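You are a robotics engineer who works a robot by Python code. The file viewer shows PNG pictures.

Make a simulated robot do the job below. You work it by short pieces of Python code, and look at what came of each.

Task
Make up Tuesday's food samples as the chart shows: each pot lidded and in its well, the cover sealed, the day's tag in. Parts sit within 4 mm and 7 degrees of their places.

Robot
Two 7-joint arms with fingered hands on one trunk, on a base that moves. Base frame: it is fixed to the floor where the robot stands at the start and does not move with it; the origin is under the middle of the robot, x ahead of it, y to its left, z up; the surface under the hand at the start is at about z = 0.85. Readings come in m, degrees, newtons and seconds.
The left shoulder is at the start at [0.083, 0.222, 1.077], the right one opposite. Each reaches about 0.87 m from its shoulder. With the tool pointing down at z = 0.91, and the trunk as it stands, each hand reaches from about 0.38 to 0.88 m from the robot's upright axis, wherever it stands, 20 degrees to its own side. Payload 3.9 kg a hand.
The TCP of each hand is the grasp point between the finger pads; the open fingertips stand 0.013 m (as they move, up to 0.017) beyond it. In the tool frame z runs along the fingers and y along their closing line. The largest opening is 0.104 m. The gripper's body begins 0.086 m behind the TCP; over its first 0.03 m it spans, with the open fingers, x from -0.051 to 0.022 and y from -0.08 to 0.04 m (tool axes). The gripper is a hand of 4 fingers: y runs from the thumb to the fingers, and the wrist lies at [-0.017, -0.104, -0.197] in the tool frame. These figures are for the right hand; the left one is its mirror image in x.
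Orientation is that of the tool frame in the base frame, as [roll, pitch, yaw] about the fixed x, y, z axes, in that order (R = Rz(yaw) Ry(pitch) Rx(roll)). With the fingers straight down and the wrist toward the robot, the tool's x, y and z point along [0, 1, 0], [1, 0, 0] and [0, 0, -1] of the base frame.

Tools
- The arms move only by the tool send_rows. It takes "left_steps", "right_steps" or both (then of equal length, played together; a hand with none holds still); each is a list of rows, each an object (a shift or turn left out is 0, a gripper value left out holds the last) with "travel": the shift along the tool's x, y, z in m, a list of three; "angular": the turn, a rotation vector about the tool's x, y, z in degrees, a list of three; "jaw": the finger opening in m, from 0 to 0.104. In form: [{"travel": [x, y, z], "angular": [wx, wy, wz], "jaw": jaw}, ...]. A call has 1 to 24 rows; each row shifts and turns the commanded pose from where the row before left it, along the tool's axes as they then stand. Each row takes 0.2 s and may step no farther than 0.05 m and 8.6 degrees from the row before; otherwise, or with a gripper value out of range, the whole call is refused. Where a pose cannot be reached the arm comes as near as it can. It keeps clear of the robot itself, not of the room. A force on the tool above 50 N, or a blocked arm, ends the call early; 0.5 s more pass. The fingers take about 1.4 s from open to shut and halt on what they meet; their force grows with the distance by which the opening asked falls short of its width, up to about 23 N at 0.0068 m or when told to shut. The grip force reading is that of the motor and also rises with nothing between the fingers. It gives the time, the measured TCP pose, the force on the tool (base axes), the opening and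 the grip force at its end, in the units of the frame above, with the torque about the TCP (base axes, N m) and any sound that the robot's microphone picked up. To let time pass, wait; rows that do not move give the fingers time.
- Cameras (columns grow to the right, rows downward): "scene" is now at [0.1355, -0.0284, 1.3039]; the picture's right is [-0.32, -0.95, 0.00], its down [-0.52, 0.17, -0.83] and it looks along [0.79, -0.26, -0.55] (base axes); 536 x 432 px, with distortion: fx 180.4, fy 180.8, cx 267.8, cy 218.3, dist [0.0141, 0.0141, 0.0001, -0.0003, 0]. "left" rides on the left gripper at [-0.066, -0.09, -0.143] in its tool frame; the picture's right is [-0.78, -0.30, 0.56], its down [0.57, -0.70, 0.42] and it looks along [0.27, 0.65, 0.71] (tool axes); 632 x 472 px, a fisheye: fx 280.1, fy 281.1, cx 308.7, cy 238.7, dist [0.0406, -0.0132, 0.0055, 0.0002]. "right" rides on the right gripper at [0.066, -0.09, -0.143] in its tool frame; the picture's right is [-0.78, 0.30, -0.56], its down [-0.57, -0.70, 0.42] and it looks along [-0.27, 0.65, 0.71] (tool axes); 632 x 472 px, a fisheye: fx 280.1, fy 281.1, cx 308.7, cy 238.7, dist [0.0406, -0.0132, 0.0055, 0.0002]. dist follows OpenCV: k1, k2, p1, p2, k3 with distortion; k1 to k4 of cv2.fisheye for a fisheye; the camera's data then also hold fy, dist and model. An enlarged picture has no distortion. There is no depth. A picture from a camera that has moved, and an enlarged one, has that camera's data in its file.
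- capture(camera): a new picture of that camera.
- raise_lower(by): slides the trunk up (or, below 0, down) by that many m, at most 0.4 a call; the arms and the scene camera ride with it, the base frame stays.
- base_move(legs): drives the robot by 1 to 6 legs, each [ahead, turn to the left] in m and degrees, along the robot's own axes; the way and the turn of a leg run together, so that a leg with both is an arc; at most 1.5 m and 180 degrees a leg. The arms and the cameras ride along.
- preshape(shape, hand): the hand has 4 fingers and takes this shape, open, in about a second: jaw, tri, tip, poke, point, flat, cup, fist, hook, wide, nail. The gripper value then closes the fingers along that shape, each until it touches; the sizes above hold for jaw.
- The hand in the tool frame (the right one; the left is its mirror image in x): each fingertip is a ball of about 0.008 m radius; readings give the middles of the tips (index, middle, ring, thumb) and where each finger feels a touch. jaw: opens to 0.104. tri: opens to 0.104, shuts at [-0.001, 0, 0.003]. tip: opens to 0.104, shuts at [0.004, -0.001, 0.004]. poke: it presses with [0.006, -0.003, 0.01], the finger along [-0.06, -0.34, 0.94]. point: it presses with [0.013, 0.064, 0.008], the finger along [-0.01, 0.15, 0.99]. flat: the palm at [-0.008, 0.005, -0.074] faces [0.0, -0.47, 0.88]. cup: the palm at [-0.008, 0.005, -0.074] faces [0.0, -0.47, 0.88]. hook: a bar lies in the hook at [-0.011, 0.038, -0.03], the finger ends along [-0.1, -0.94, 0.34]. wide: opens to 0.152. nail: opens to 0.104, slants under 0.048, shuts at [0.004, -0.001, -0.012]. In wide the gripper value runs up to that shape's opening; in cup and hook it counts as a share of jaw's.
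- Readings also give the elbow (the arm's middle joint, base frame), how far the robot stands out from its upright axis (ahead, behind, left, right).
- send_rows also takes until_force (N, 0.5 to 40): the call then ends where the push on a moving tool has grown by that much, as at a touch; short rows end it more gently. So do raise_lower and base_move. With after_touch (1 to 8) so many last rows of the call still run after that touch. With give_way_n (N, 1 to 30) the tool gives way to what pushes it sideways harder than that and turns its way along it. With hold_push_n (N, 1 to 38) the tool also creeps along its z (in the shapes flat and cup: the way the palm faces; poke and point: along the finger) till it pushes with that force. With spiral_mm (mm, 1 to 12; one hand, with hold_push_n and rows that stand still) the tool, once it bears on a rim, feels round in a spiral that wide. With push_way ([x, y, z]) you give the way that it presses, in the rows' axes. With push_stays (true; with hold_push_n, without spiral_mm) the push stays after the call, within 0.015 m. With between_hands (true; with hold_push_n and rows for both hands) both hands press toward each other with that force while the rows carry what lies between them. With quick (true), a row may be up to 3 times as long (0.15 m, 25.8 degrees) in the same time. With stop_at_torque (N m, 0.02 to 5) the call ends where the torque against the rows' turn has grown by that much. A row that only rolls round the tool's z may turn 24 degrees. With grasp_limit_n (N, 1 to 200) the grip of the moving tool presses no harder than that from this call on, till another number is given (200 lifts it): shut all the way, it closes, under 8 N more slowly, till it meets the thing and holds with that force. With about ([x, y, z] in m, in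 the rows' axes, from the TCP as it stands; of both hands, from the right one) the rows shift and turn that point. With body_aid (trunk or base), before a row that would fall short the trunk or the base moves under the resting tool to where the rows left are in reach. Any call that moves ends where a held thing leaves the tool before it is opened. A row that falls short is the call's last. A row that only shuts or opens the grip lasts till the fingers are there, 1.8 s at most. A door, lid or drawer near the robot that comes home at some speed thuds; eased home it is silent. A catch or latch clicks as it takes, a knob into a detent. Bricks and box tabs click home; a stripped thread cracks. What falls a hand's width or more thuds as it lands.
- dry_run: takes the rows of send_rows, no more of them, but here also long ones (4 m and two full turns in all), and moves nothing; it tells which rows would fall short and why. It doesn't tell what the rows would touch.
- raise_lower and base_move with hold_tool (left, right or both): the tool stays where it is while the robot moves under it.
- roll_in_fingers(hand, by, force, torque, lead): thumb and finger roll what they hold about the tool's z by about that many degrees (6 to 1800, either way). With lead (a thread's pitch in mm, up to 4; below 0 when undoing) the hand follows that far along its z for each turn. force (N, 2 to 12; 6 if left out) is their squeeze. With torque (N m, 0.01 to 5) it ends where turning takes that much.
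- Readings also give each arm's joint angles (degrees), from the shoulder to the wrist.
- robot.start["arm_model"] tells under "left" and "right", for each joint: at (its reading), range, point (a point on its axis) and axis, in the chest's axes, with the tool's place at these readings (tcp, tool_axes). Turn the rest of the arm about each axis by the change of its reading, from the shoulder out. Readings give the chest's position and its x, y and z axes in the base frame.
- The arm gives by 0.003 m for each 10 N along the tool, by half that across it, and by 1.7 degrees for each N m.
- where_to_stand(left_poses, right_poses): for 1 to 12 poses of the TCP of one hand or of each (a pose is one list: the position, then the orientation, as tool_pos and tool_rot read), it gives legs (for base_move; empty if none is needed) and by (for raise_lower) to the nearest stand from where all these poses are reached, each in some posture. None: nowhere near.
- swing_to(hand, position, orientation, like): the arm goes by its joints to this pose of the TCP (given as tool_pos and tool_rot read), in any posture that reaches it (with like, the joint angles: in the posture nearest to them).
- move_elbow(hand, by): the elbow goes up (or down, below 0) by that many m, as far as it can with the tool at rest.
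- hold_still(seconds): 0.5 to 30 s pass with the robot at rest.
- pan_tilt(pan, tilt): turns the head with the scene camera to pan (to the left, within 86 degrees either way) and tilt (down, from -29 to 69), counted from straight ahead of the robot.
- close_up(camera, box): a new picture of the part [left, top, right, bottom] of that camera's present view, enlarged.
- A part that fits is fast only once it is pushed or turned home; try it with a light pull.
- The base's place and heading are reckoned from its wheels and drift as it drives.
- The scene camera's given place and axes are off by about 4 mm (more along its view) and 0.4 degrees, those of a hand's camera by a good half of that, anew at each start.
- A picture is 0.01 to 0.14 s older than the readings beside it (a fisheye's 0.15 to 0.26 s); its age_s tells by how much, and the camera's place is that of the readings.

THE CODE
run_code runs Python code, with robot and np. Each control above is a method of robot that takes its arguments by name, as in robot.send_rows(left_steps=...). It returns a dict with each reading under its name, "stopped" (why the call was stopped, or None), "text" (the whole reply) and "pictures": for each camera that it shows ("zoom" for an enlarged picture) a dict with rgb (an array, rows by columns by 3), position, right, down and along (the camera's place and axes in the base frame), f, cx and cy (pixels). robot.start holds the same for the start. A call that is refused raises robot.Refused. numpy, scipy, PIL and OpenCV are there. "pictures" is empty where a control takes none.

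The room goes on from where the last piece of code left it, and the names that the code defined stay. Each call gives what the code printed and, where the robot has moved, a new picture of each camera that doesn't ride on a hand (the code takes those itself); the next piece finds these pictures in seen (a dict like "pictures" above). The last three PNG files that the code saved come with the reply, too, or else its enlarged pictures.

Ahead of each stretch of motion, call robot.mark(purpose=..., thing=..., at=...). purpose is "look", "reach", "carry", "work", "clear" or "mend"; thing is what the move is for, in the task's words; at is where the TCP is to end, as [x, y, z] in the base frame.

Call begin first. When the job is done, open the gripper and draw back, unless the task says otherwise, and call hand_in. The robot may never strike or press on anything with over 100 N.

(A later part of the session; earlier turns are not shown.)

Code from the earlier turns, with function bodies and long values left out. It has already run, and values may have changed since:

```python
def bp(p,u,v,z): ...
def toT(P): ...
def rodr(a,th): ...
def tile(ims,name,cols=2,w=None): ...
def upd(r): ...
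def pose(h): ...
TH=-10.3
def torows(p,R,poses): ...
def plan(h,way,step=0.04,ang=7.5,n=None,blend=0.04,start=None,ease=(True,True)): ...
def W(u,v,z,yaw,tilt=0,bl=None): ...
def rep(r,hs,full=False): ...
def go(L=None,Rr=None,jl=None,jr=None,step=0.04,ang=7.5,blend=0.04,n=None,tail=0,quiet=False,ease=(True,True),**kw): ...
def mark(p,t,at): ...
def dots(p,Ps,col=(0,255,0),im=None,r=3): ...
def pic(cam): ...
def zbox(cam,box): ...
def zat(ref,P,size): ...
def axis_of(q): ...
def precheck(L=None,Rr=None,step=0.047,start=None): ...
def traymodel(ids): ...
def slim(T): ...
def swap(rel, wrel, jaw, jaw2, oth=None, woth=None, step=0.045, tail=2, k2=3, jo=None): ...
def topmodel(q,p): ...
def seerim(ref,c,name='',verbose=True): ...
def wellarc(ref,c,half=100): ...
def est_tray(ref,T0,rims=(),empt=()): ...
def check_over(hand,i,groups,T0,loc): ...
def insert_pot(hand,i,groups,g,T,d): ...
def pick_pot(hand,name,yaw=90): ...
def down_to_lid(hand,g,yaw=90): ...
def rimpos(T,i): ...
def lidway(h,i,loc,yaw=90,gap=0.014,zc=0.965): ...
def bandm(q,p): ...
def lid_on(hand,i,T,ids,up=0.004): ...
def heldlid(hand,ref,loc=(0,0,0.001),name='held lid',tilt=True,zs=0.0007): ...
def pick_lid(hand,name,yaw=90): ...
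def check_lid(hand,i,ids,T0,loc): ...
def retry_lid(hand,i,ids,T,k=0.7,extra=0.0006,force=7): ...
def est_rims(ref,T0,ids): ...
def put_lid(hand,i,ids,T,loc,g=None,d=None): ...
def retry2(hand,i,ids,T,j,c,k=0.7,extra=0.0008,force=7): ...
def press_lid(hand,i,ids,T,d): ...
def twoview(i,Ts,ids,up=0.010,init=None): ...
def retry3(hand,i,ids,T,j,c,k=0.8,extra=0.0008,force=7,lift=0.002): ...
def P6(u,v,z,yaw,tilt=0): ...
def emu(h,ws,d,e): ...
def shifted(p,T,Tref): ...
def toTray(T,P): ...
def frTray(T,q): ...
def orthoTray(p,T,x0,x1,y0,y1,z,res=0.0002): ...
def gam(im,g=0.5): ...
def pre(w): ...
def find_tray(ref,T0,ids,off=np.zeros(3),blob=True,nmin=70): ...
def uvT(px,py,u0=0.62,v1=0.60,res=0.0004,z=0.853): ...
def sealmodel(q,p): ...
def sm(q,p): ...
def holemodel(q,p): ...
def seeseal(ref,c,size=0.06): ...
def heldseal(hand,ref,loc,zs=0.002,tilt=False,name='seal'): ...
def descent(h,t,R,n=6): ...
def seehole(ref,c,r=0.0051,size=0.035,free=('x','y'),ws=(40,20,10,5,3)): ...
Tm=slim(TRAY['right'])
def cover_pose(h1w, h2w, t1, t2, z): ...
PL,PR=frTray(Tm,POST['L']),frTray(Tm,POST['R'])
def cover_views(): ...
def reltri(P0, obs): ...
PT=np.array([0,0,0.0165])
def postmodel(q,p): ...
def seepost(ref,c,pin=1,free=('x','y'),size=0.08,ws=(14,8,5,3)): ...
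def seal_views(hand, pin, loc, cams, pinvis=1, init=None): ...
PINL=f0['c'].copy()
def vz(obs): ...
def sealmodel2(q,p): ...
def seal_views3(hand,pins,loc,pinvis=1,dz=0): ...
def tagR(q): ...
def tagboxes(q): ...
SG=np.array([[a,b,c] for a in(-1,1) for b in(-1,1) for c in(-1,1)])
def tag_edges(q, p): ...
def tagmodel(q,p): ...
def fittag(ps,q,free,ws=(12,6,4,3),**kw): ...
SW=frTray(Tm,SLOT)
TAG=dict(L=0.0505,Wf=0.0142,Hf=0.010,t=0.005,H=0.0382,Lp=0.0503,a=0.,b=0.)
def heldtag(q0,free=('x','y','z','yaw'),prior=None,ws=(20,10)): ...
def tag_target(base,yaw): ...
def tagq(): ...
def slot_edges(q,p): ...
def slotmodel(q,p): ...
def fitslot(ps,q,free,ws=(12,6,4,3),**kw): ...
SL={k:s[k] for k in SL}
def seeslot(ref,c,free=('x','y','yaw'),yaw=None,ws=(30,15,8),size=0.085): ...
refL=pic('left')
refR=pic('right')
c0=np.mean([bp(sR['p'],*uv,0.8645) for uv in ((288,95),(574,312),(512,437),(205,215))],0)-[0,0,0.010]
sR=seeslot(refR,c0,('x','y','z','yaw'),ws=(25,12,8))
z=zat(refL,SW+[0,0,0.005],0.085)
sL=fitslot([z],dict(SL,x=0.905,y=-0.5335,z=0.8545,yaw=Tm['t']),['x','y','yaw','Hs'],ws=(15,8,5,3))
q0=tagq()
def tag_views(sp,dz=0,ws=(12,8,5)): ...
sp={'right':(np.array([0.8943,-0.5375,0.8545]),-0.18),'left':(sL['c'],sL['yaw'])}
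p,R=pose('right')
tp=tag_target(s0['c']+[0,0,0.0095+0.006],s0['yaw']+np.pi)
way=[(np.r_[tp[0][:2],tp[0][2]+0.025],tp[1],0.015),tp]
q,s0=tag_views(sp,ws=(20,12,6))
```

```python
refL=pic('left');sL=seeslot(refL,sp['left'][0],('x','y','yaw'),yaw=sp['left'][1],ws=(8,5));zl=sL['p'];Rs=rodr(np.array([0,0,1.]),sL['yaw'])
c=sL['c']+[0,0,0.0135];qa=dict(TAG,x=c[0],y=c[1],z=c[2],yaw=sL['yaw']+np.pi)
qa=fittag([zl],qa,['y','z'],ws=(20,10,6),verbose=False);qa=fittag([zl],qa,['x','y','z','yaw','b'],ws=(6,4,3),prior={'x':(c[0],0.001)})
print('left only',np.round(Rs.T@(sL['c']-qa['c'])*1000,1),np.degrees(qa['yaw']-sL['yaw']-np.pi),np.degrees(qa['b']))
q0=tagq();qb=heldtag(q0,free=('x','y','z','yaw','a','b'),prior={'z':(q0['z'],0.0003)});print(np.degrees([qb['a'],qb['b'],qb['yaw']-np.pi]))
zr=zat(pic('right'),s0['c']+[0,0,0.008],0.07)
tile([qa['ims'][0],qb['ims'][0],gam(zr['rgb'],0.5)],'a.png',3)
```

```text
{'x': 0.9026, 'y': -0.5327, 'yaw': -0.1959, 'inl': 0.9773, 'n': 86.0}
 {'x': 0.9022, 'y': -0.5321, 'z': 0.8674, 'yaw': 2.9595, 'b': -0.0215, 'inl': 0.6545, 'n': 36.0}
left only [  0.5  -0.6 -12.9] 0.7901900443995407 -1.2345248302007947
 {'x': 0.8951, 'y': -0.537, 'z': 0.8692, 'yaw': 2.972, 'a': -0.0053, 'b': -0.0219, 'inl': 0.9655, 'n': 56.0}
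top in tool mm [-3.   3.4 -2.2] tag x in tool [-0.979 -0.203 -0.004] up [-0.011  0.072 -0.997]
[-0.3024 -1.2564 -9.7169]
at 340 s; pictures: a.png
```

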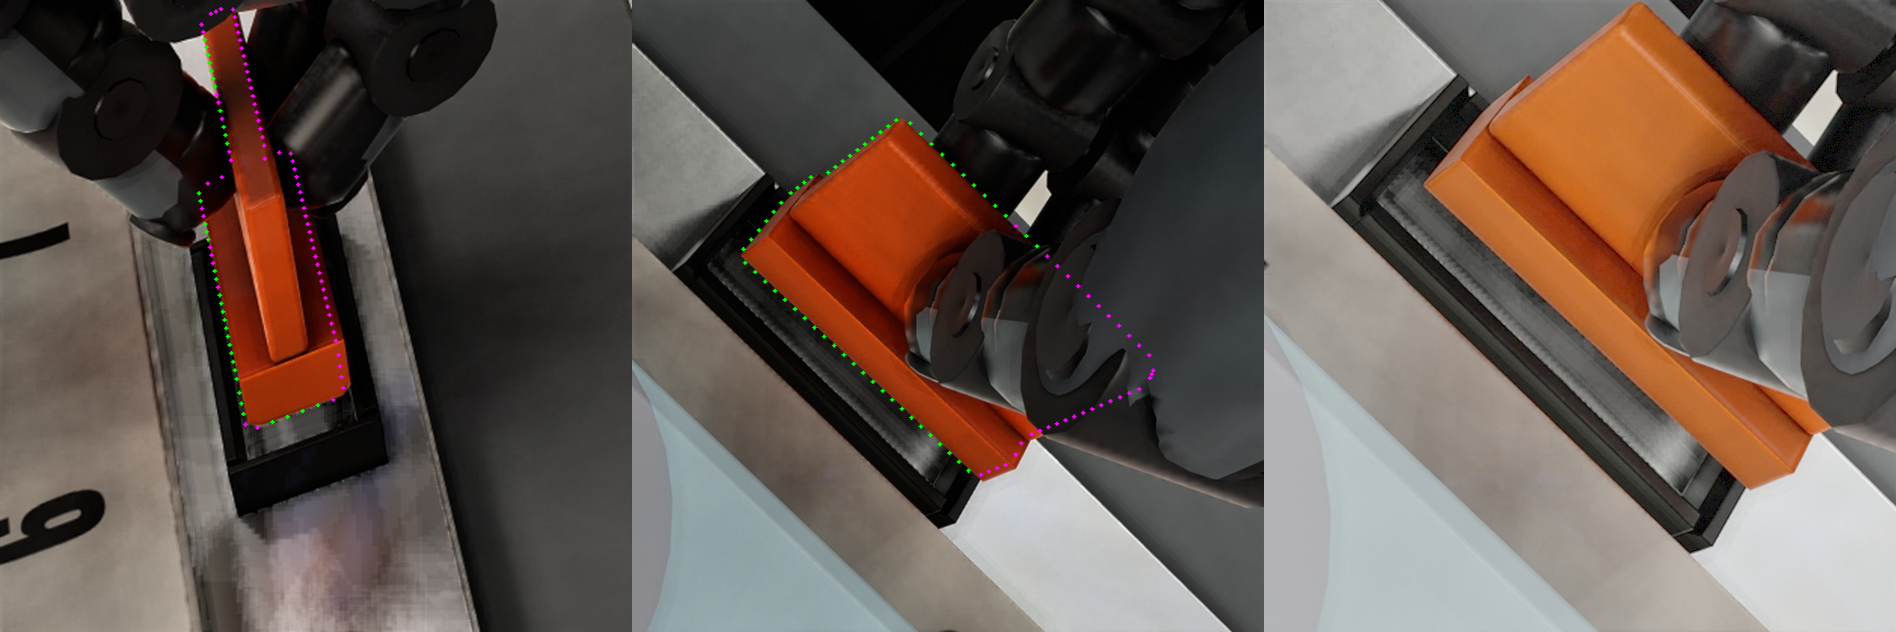

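```python
p,R=pose('right');Rn=rodr(np.array([0,0,1.]),np.radians(-0.8))@R
ps=[(p+np.array([0,-0.0002,-0.002]),Rn)]+[(p+np.array([0,-0.0002,-0.002-0.0025*k]),Rn) for k in range(1,8)]
mark('work','TUE tag into the front slot',p-[0,0,0.013])
r=upd(robot.send_rows(right_steps=torows(p,R,ps),until_force=3));rep(r,['right']);print((pose('right')[0]-p)*1000)
zl=zat(pic('left'),sL['c']+[0,0,0.012],0.085);zr=zat(pic('right'),s0['c']+[0,0,0.012],0.08)
tile([gam(zl['rgb'],0.6),gam(zr['rgb'],0.6)],'a.png')
```

```text
t 341.6 stopped: stopped in row 8 (right hand): the force on the tool changed by as much as was asked; the commanded pose now lies on the row's line, as far along as the tool got
{'right_touch': [[0.0092, 0.0036, 0.0019], [-0.0101, 0.0008, 0.0038], None, [-0.0013, -0.0033, 0.0035]], "right joints allow a turn about the tool's z of": [230.0, -110.0], 'stopped in row 8 (right hand)': "the force on the tool changed by as much as was asked; the commanded pose now lies on the row's line, as far along as the tool got"}
right {'tool_pos': [0.8973, -0.5347, 0.8929], 'tool_rot': [177.1, 0.4, 1.2], 'force': [0.5, 0.1, 1.8], 'ft_torque': [-0.01, 0.01, -0.05], 'width': 0.0, 'grip_force': 10.1, 'fingertips': [[0.0074, 0.0102, 0.0043], [-0.0104, 0.0062, 0.0039], [-0.0298, -0.004, -0.0642], [0.0003, -0.0089, 0.0029]], 'joint angles': [57.4, 16.3, -77.2, 101.8, 97.4, -97.6, -99.2], 'elbow': [1.2, -0.5555, 1.1359]}
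[ -0.5  -0.3 -12.1]
at 342 s; pictures: scene, a.png
```

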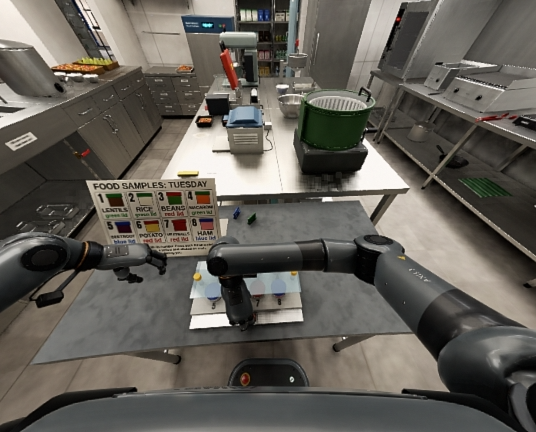

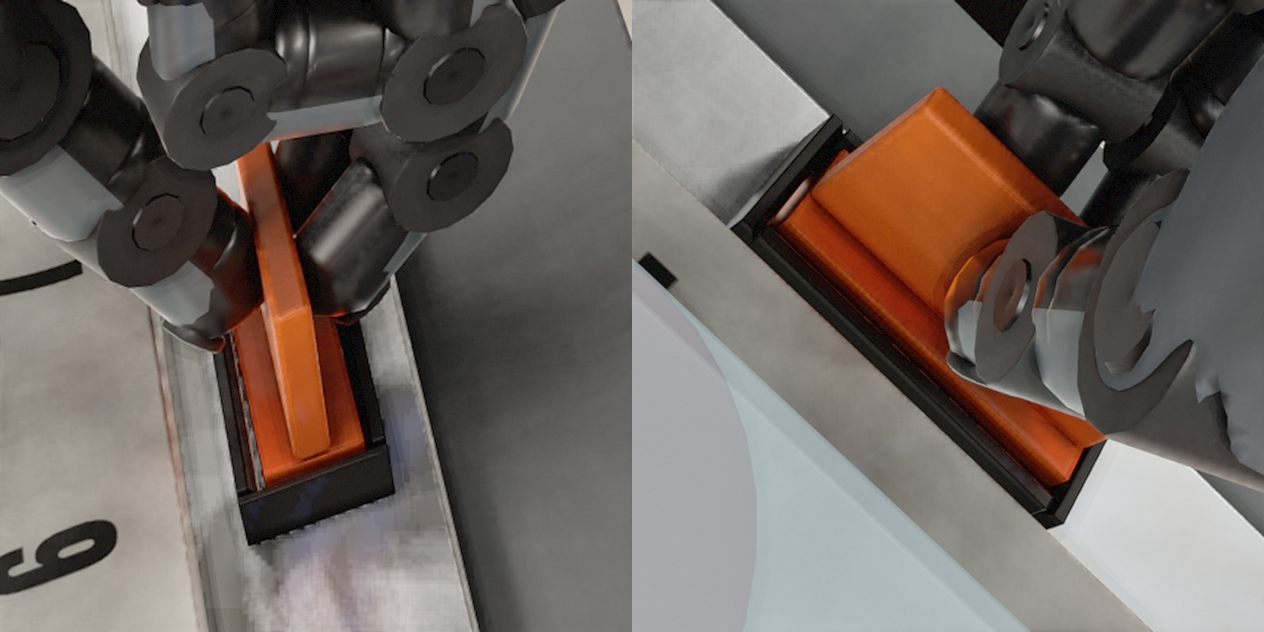

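```python
p,R=pose('right');pl,Rl=pose('left')
wR=[(np.r_[p[:2],0.97],R,0.03),W(0.72,0.06,1.03,235,0,0.05),W(0.92,0.08,1.05,185)]
wL=[W(0.20,0.10,1.04,30)]
ps=plan('right',wR,0.04);m=len(ps);print(m,[(np.round(toT(a),3).tolist(),round((np.degrees(np.arctan2(b[1,1],b[0,1]))-TH)%360)) for a,b in ps])
if precheck(wL,wR,step=0.04):
    rs=torows(p,R,ps);rs[3]['jaw']=0.08
    ls=torows(pl,Rl,plan('left',wL,0.04,n=m));ls[0]['jaw']=0.08
    mark('clear','TUE tag',wR[-1][0])
    r=upd(robot.send_rows(right_steps=[{'jaw':0.017}]+rs,left_steps=[{'travel':[0,0,0]}]+ls));rep(r,['left','right'])
    refS=pic('scene');tile([zbox('scene',[180,245,315,340]),zbox('scene',[228,302,268,332]),pic('left'),pic('right')],'a.png')
```

```text
17 [([0.574, 0.073, 0.906], 283), ([0.574, 0.073, 0.936], 283), ([0.585, 0.072, 0.971], 280), ([0.607, 0.07, 0.984], 272), ([0.629, 0.068, 0.993], 265), ([0.651, 0.066, 1.002], 258), ([0.673, 0.064, 1.011], 251), ([0.696, 0.063, 1.019], 243), ([0.72, 0.062, 1.026], 236), ([0.746, 0.063, 1.032], 229), ([0.774, 0.065, 1.035], 221), ([0.803, 0.068, 1.038], 214), ([0.833, 0.071, 1.041], 207), ([0.862, 0.074, 1.044], 200), ([0.891, 0.077, 1.047], 192), ([0.911, 0.079, 1.049], 187), ([0.92, 0.08, 1.05], 185)]
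check: 17 rows; right hand would fall short: row 13, 14 (row 13: joint 3, 4 at its end (1 is at the shoulder); short by 0.029 m and 7.0 degrees; another posture of the arm reaches the last pose; with body_aid the robot looks for a place from which the rows are in reach) ; arms apart 0.134 chart 0.137
at 342 s; pictures: scene
```

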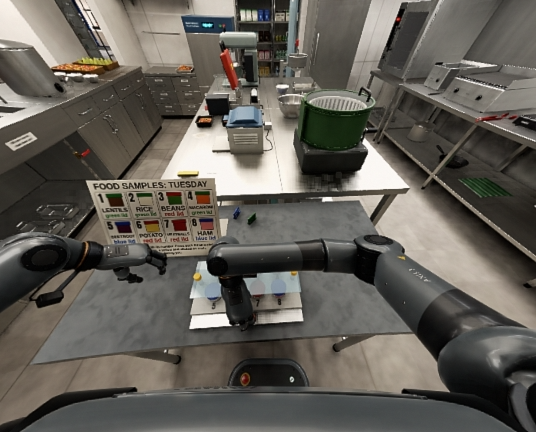

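```python
wR=[(np.r_[p[:2],0.97],R,0.03),W(0.72,0.10,1.02,245,0,0.05),W(0.92,0.17,1.04,200)]
ps=plan('right',wR,0.04);m=len(ps)
if precheck(wL,wR,step=0.04):
    rs=torows(p,R,ps);rs[3]['jaw']=0.08
    ls=torows(pl,Rl,plan('left',wL,0.04,n=m));ls[0]['jaw']=0.08
    mark('clear','TUE tag',wR[-1][0])
    r=upd(robot.send_rows(right_steps=[{'jaw':0.017}]+rs,left_steps=[{'travel':[0,0,0]}]+ls));rep(r,['left','right'])
    refS=pic('scene');tile([zbox('scene',[180,245,315,340]),zbox('scene',[228,302,268,332]),pic('left'),pic('right')],'a.png')
```

```text
check: 15 rows; every row is in reach ; arms apart 0.135 chart 0.137
t 346.1 stopped: None
{"left joints allow a turn about the tool's z of": [150.0, -30.0], "right joints allow a turn about the tool's z of": [60.0, -130.0]}
left {'tool_pos': [0.5372, -0.4301, 1.0387], 'tool_rot': [180.0, 0.0, 107.7], 'force': [0.5, 0.3, -0.7], 'ft_torque': [0.02, -0.03, 0.04], 'width': 0.0822, 'grip_force': 0.1, 'fingertips': [[-0.0108, 0.0472, 0.0043], [0.0112, 0.047, 0.0041], [0.03, -0.0072, -0.0542], [0.0001, -0.0485, 0.0024]], 'joint angles': [-50.0, 56.3, 50.8, 129.9, 108.4, -80.8, -56.8], 'elbow': [0.4286, -0.7943, 1.206]}
right {'tool_pos': [1.2573, -0.5105, 1.0408], 'tool_rot': [-179.8, -0.1, -82.3], 'force': [0.1, 0.1, -0.6], 'ft_torque': [-0.02, 0.02, 0.01], 'width': 0.0791, 'grip_force': 0.1, 'fingertips': [[0.0115, 0.0473, 0.0042], [-0.0115, 0.0483, 0.0043], [-0.0295, -0.0066, -0.0545], [-0.0002, -0.0491, 0.0032]], 'joint angles': [36.5, 97.8, -41.1, 123.1, 132.0, -72.9, -83.7], 'elbow': [1.4156, -0.8122, 1.3332]}
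at 346 s; pictures: scene, a.png
```

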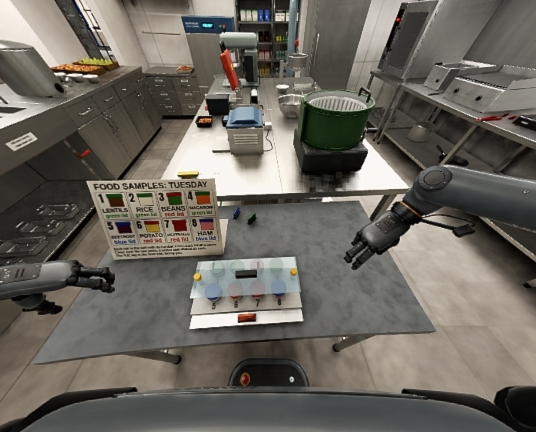

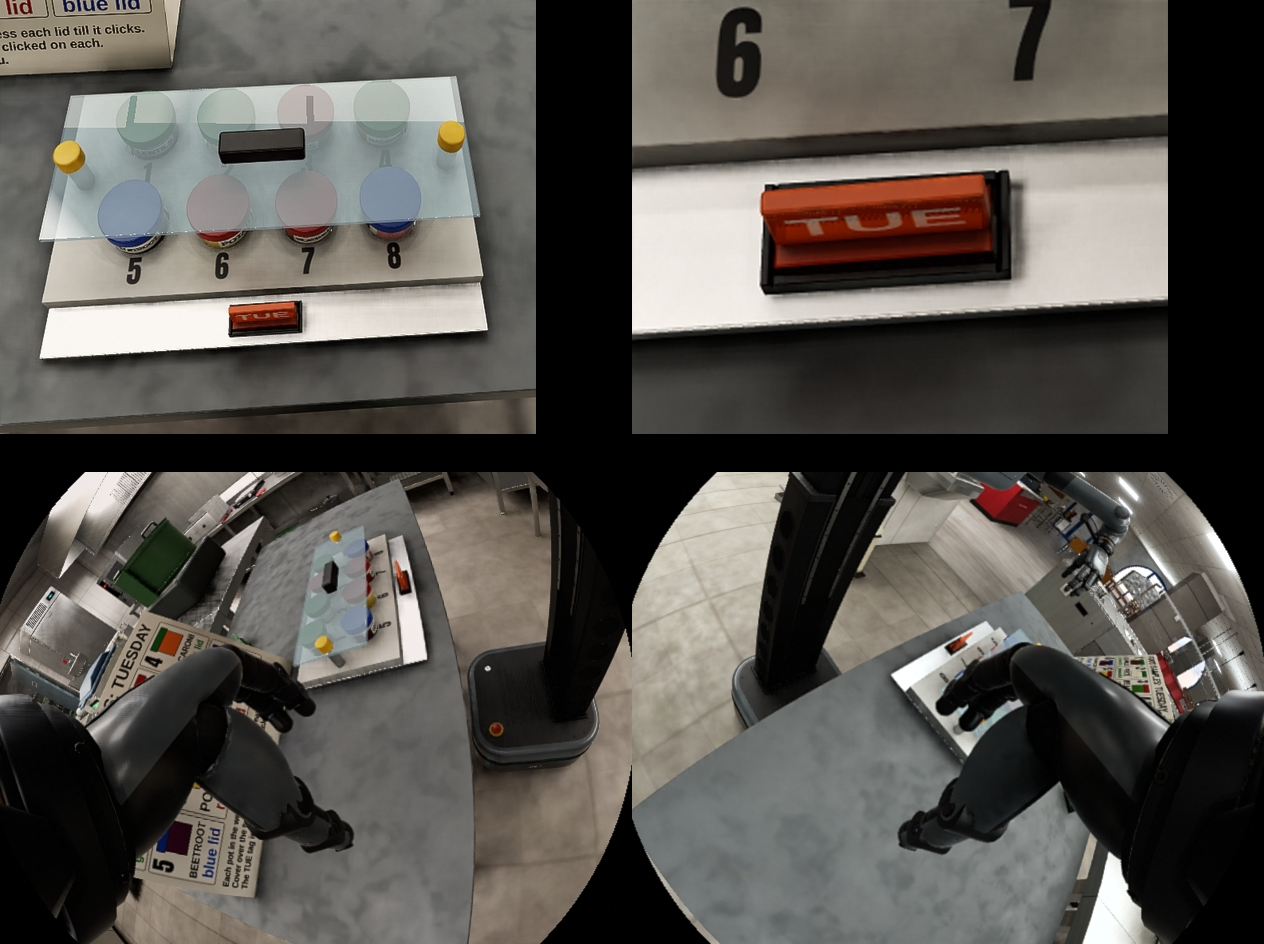

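```python
refL=pic('left');refR=pic('right');refS=pic('scene')
sL=seeslot(refL,sp['left'][0],('x','y','yaw'),yaw=sp['left'][1],ws=(20,10,6))
qa=dict(TAG,x=sL['c'][0],y=sL['c'][1],z=sL['c'][2],yaw=sL['yaw']+np.pi)
im=sL['p']['rgb'].copy();Rt=tagR(qa);cb,hb=tagboxes(qa)[1];im=dots(sL['p'],(cb+SG*hb)@Rt.T+sL['c'],im=im)
tile([im,zat(refL,PINL,0.09),zat(refL,PR+PT,0.12),zat(refR,SW+[0,0,0.015],0.12),zbox('scene',[80,172,235,265]),zbox('scene',[215,190,295,240])],'a.png',3,1896)
```

```text
{'x': 0.9018, 'y': -0.5328, 'yaw': -0.1931, 'inl': 0.9896, 'n': 95.0}
at 346 s; pictures: a.png
```

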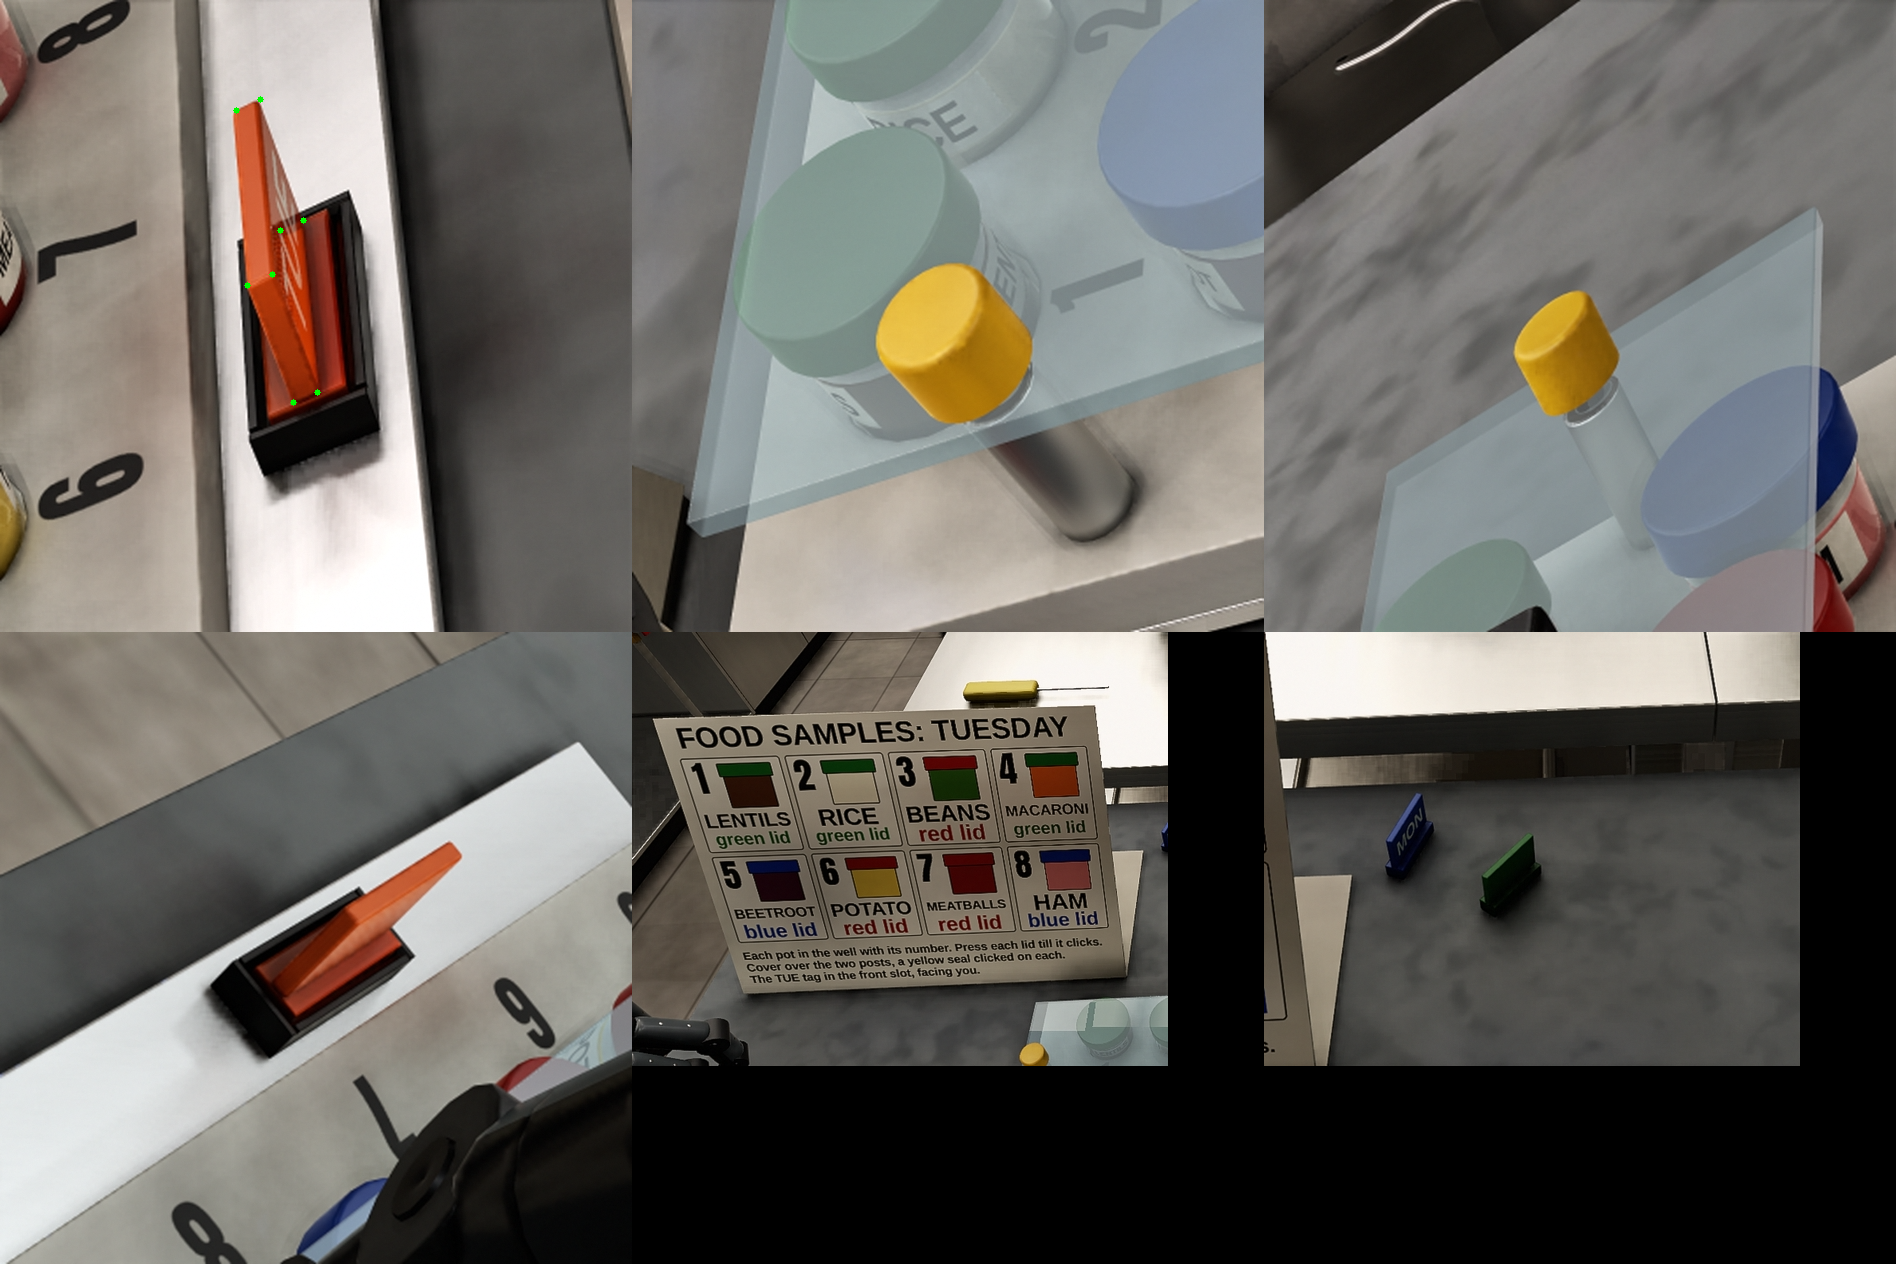

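Request:
hand_in()

```text
Handed in.
```

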